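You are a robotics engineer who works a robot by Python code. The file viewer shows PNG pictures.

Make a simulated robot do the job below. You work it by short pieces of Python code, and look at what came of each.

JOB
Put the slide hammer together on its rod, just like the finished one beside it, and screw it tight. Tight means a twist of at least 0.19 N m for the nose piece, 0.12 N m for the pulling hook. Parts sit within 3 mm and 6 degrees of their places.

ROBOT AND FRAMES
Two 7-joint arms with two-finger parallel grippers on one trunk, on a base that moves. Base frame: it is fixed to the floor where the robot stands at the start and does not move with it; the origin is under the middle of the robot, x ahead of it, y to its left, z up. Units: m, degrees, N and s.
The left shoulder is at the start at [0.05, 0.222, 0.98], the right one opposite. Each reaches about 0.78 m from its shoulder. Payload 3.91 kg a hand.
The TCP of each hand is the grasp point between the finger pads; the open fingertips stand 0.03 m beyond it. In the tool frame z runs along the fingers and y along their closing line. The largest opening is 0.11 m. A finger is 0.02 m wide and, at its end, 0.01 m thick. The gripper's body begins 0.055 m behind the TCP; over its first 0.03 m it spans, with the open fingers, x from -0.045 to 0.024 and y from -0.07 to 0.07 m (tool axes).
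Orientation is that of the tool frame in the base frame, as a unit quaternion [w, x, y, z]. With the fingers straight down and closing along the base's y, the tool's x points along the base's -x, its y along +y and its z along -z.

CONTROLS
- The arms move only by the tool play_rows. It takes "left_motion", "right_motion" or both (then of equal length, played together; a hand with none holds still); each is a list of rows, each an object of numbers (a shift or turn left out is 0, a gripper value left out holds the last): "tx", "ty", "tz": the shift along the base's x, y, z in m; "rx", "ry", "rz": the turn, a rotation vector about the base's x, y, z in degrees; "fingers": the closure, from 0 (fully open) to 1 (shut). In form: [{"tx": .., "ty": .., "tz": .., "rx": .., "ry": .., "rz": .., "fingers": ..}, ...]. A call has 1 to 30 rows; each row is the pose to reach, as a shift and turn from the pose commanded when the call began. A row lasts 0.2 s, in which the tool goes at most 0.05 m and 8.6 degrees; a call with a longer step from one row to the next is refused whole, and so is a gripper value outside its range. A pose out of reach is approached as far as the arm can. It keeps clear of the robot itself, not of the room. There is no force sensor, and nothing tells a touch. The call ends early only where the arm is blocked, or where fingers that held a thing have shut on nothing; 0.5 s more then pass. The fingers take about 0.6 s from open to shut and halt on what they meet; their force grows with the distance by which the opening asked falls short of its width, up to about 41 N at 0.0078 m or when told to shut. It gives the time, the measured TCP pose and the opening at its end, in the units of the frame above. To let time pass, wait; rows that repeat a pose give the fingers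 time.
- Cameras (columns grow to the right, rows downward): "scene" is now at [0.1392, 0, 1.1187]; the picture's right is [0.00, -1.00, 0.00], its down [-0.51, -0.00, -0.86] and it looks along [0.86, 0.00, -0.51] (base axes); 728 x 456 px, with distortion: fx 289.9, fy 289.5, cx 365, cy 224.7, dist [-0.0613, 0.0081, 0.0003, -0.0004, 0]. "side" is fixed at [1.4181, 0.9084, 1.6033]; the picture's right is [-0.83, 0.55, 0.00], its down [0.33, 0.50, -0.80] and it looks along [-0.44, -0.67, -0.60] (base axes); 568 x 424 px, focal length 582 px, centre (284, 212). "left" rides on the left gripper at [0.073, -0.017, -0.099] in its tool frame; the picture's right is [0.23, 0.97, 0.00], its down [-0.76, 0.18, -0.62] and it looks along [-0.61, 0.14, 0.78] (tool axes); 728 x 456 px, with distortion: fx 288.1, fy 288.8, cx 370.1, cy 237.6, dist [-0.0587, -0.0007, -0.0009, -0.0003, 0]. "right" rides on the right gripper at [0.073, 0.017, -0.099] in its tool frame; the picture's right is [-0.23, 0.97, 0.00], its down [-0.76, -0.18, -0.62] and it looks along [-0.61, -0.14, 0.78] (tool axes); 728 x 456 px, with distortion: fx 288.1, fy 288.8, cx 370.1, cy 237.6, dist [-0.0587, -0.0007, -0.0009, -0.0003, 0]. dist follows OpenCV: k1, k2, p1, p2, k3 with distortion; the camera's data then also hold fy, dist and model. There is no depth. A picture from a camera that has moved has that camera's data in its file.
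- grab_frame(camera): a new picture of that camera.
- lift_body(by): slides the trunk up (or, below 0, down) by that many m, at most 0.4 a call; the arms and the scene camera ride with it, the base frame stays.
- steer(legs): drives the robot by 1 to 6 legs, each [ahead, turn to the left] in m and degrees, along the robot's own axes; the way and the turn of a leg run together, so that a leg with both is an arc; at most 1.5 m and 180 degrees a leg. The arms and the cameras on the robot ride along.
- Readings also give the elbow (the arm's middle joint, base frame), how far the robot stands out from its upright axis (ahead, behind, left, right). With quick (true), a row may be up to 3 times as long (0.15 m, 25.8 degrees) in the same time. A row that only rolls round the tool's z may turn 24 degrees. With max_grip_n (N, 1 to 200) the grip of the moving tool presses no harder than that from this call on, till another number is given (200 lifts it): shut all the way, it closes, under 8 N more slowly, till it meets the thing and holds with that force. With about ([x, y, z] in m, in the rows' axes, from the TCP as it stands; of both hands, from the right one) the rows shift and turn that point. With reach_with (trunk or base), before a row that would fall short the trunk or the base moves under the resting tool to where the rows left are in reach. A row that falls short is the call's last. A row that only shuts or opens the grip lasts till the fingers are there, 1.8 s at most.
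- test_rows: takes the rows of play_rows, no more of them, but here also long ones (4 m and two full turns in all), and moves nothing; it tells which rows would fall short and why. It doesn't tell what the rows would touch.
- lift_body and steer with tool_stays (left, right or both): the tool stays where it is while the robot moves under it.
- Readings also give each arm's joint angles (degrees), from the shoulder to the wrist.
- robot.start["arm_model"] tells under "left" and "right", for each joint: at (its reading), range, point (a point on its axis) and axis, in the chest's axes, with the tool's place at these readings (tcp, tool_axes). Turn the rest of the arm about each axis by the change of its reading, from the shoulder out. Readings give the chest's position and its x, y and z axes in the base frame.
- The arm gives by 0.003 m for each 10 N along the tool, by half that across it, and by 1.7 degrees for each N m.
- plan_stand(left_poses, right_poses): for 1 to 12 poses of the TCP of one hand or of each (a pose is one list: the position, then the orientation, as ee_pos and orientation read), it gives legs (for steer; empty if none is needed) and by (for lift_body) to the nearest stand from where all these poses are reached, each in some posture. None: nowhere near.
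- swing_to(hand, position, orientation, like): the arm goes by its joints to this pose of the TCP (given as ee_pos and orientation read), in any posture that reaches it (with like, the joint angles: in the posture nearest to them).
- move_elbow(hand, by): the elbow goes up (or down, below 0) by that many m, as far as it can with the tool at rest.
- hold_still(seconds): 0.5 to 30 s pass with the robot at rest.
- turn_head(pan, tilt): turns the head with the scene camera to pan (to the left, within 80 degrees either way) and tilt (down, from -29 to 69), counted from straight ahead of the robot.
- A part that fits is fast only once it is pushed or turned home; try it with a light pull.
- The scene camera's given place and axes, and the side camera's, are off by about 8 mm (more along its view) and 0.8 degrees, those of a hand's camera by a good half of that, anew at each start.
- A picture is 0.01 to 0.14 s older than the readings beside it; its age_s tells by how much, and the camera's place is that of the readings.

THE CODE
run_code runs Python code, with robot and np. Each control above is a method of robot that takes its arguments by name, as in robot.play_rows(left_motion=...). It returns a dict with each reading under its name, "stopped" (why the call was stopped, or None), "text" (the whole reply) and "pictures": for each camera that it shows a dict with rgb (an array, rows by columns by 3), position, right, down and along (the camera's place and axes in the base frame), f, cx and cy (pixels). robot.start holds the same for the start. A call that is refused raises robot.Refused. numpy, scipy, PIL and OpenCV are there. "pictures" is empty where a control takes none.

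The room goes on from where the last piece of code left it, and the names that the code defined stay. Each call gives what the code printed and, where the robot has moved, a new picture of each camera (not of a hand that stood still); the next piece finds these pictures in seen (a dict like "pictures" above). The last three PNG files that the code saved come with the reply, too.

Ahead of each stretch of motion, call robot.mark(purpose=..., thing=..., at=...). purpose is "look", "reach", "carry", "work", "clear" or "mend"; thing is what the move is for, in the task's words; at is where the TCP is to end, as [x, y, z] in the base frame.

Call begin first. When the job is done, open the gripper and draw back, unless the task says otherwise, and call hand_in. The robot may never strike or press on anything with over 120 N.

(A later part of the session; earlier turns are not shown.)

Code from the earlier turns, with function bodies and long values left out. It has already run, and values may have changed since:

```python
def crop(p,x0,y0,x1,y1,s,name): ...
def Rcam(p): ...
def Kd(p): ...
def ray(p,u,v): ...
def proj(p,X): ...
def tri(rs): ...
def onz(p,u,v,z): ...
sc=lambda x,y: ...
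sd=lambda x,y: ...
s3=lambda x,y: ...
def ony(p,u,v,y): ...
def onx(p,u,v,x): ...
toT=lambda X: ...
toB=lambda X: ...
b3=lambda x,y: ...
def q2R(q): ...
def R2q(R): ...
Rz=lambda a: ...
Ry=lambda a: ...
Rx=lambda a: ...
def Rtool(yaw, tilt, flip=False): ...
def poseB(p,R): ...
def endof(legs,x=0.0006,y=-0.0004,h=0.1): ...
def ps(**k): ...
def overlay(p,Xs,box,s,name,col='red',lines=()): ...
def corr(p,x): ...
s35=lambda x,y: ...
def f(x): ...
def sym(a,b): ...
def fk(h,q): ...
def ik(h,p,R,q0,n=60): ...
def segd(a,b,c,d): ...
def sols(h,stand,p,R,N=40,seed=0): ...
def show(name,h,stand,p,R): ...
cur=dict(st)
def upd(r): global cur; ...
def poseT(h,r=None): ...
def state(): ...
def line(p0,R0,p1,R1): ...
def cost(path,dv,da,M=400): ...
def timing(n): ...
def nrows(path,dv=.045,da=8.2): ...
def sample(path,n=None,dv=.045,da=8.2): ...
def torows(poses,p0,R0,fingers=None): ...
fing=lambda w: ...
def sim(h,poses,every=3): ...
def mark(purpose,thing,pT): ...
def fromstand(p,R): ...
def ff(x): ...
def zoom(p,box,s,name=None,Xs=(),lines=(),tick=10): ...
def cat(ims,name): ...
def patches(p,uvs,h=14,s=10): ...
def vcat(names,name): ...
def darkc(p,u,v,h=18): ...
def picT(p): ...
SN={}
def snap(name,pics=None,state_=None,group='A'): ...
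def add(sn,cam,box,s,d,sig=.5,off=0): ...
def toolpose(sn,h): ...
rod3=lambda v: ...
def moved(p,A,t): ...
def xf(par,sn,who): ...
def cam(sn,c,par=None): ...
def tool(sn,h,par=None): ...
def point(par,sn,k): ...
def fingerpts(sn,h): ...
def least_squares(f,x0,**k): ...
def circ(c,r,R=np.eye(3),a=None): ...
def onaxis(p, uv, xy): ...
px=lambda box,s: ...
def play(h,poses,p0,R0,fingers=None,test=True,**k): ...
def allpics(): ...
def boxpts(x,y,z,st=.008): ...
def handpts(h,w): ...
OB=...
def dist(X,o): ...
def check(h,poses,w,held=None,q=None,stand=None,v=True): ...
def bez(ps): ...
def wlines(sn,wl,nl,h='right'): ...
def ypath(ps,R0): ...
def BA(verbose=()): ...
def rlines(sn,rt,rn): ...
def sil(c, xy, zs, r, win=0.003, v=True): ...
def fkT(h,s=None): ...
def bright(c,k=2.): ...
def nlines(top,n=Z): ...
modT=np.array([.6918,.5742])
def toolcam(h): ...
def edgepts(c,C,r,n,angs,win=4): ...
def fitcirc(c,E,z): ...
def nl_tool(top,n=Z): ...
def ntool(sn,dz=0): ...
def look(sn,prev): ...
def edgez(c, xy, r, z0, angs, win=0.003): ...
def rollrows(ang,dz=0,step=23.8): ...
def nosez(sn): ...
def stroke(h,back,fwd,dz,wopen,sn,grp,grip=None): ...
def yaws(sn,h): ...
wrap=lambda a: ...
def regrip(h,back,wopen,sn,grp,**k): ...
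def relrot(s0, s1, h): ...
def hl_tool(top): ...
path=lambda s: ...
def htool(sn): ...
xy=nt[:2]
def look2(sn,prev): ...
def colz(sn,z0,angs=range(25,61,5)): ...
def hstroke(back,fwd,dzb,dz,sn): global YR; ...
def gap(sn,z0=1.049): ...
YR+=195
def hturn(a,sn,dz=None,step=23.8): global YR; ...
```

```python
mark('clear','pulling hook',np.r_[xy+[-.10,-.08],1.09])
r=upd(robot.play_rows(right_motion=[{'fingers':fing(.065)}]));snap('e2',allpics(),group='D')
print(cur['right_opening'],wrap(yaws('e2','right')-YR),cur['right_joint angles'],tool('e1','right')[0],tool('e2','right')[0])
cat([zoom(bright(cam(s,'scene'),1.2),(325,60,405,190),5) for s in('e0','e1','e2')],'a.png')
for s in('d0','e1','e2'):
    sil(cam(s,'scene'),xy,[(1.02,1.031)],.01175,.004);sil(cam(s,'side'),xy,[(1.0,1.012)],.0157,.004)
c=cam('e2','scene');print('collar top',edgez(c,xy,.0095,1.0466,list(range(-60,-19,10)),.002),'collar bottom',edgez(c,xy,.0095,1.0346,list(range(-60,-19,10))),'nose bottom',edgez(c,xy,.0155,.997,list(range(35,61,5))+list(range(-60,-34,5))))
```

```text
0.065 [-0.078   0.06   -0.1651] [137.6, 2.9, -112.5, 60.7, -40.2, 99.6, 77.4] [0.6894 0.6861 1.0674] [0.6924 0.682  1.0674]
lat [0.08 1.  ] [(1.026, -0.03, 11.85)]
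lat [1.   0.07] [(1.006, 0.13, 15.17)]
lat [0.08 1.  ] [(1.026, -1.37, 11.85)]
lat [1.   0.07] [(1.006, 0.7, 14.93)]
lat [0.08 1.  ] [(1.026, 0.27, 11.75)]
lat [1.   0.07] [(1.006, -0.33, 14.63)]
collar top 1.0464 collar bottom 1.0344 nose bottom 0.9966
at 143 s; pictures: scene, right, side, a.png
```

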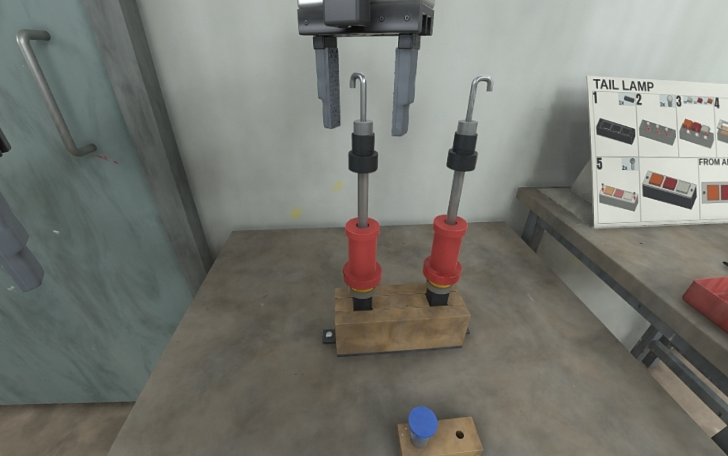

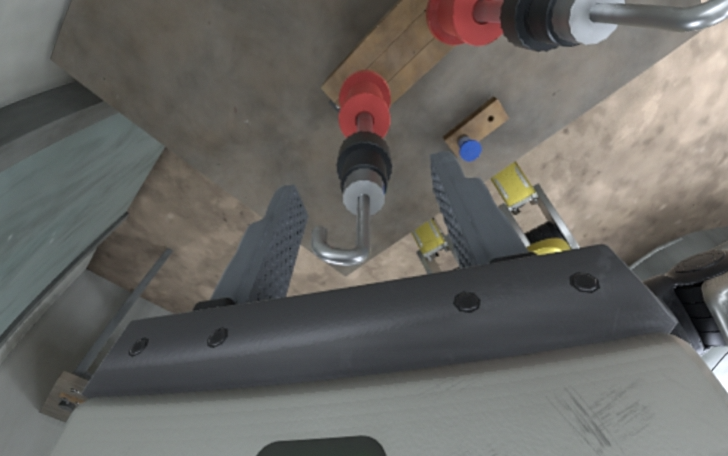

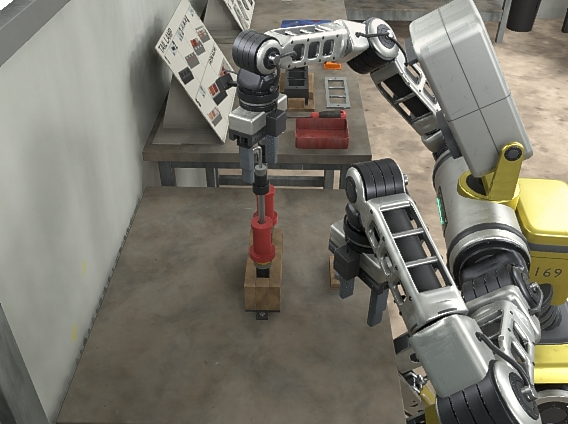

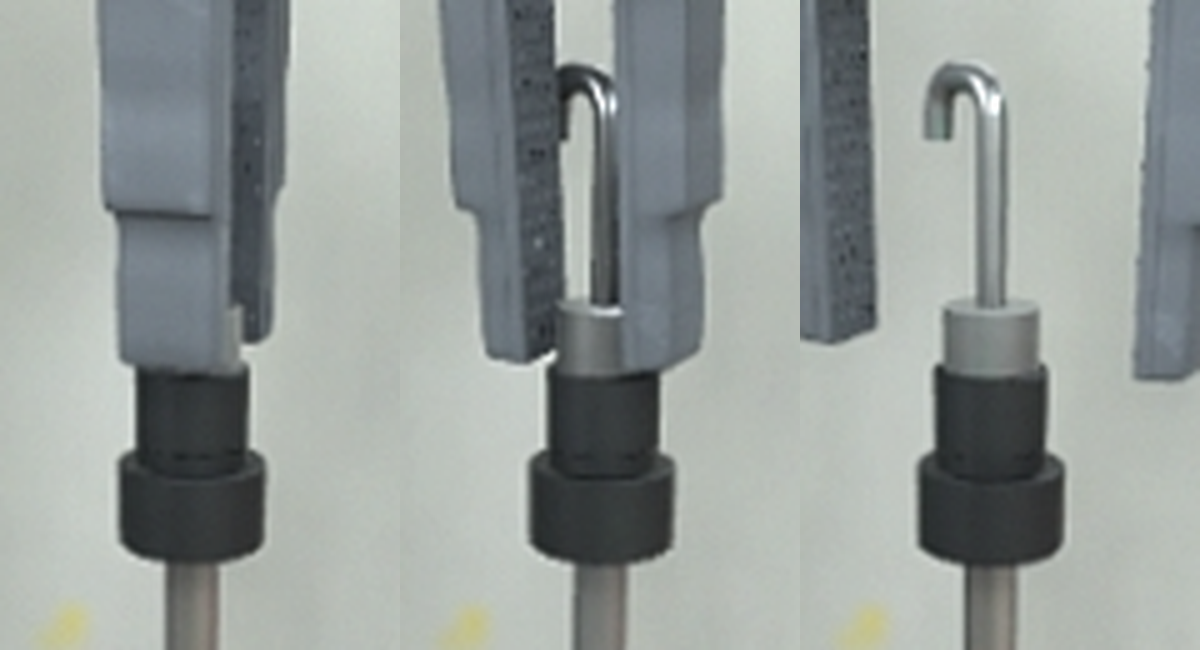

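```python
p0,R0=tool('e2','right')
OB['hook']=('c',xy,.019,1.07,1.092);OB['hcol']=('c',xy,.0096,1.03,1.07)
B=bez([p0,p0+[-.045,.022,.005],p0+[-.11,0,.015]])
poses=sample(lambda s:(B(s),R0),dv=.03);check('right',poses,.065)
mark('clear','pulling hook',poses[-1][0])
r=play('right',poses,p0,R0,[fing(.065)]*2+[fing(.09)]*(len(poses)-2));state();snap('e3',allpics(),group='D')
c=cam('e3','scene')
for nm,o in(('built',xy),('model',modT)):
    print(nm,'collar top',edgez(c,o,.0095,1.0466,list(range(-40,41,10)),.002),'collar bottom',edgez(c,o,.0095,1.0346,list(range(-40,41,10))),'nose bottom',edgez(c,o,.0155,.997,list(range(35,61,5))+list(range(-60,-34,5))),'weight top',edgez(c,o,.0205,.9245,[120,130,140,-120,-130,-140]),'weight bottom',edgez(c,o,.0255,.842,list(range(-30,31,10))),'washer bottom',edgez(c,o,.0168,.830,list(range(-30,31,10))))
cat([zoom(c,(320,60,510,330),3.6),zoom(cam('e3','side'),(225,100,305,330),4.2)],'a.png')
```

```text
6 rows; ik err 0.0001 q end [ 149.   13. -107.   86.  -33.   95.   91.] min [ 139.    4. -112.   64.  -39.   95.   79.] max [ 149.   13. -107.   86.  -33.   99.   91.] elbow [0.44 0.44 1.23]
{('rod', 'hand'): (0.035, 0), ('n1', 'hand'): (0.026, 0), ('n2', 'hand'): (0.017, 0), ('hook', 'hand'): (0.01, 0), ('hcol', 'hand'): (0.019, 0)}
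left T [0.5314 0.9539 1.0013] z [ 0.0056 -0.001  -1.    ] x [-0.8317 -0.5552 -0.004 ] open 0.0552 
   q [141.1, 67.4, -95.7, 126.9, -48.1, 109.9, -75.2] elbow [0.4331 1.2012 1.0807]
right T [0.5819 0.6829 1.0813] z [-0.0002  0.004  -1.    ] x [ 0.8675 -0.4975 -0.0021] open 0.0896 
   q [149.7, 13.0, -107.5, 86.1, -32.8, 95.0, 91.4] elbow [0.4369 0.4372 1.2301]
base [0.2542 0.7214] -5.0 chest [0.2556 0.7244 0.9779] t 144.3
built collar top 1.0465 collar bottom 1.0345 nose bottom 0.9965 weight top 0.9242 weight bottom 0.8425 washer bottom 0.8301
model collar top 1.0459 collar bottom 1.0337 nose bottom 0.997 weight top 0.9244 weight bottom 0.8428 washer bottom 0.8306
at 144 s; pictures: scene, right, side, a.png
```

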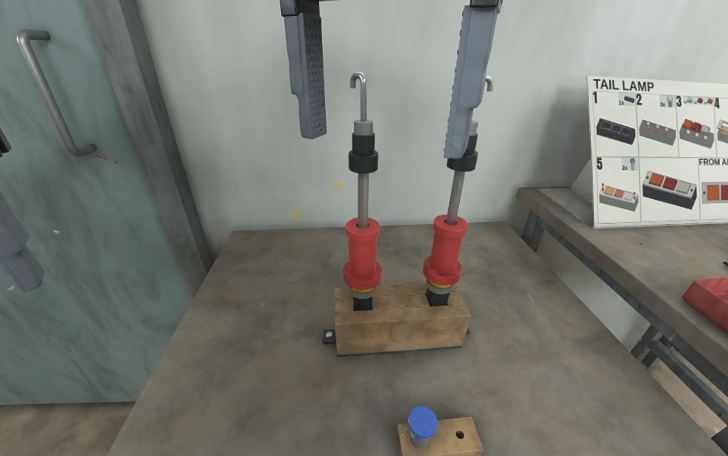

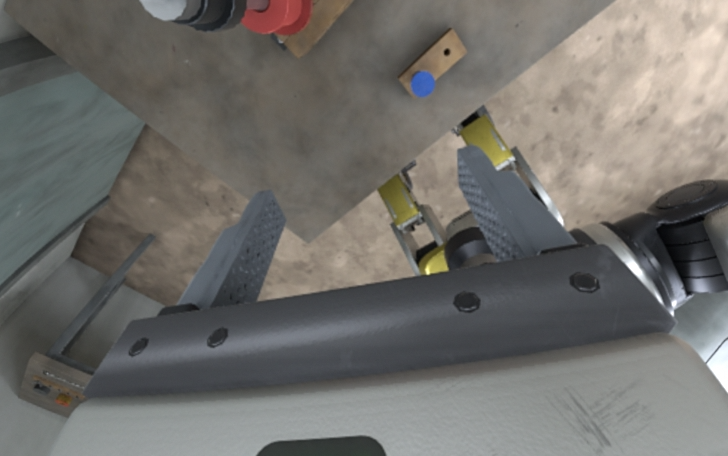

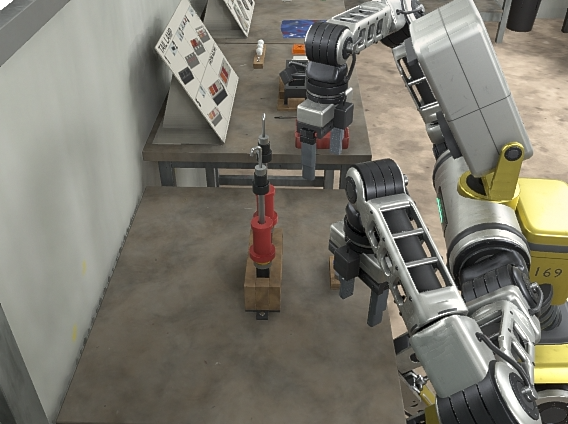

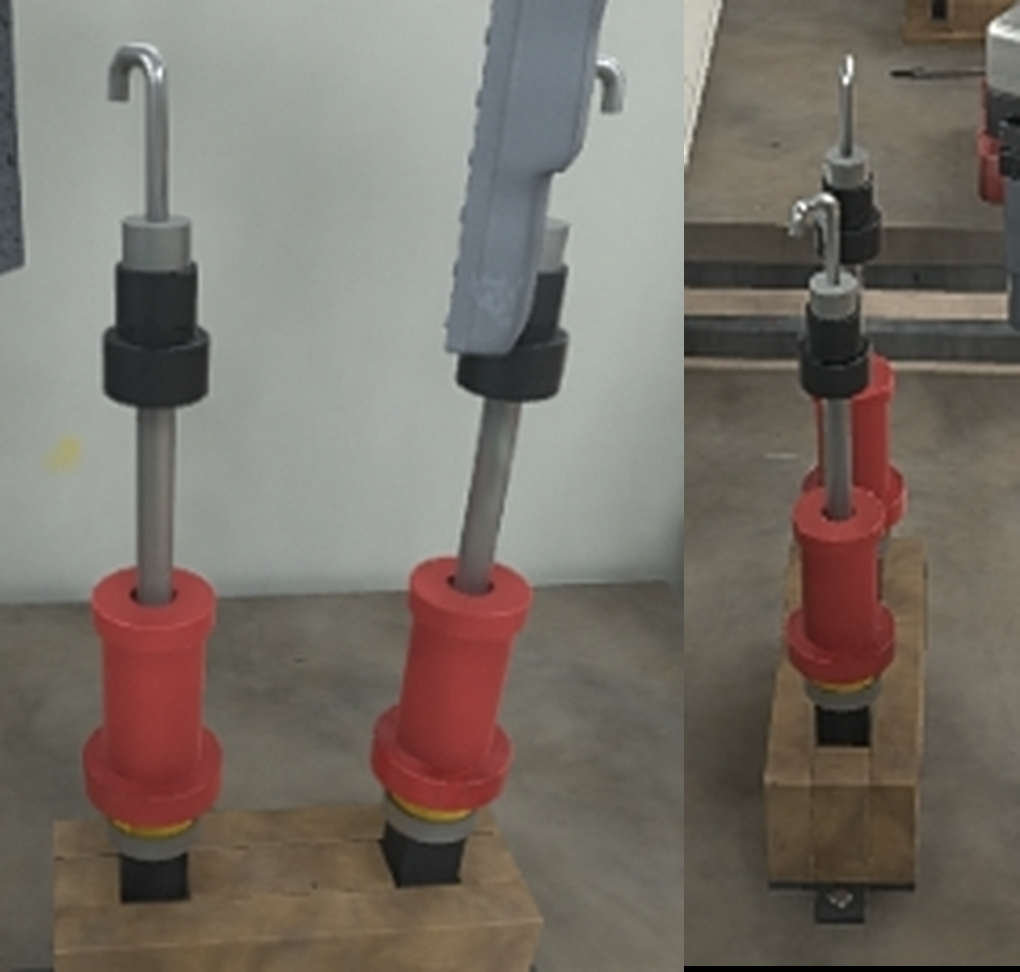

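Request:
hand_in()

```text
Handed in.
```

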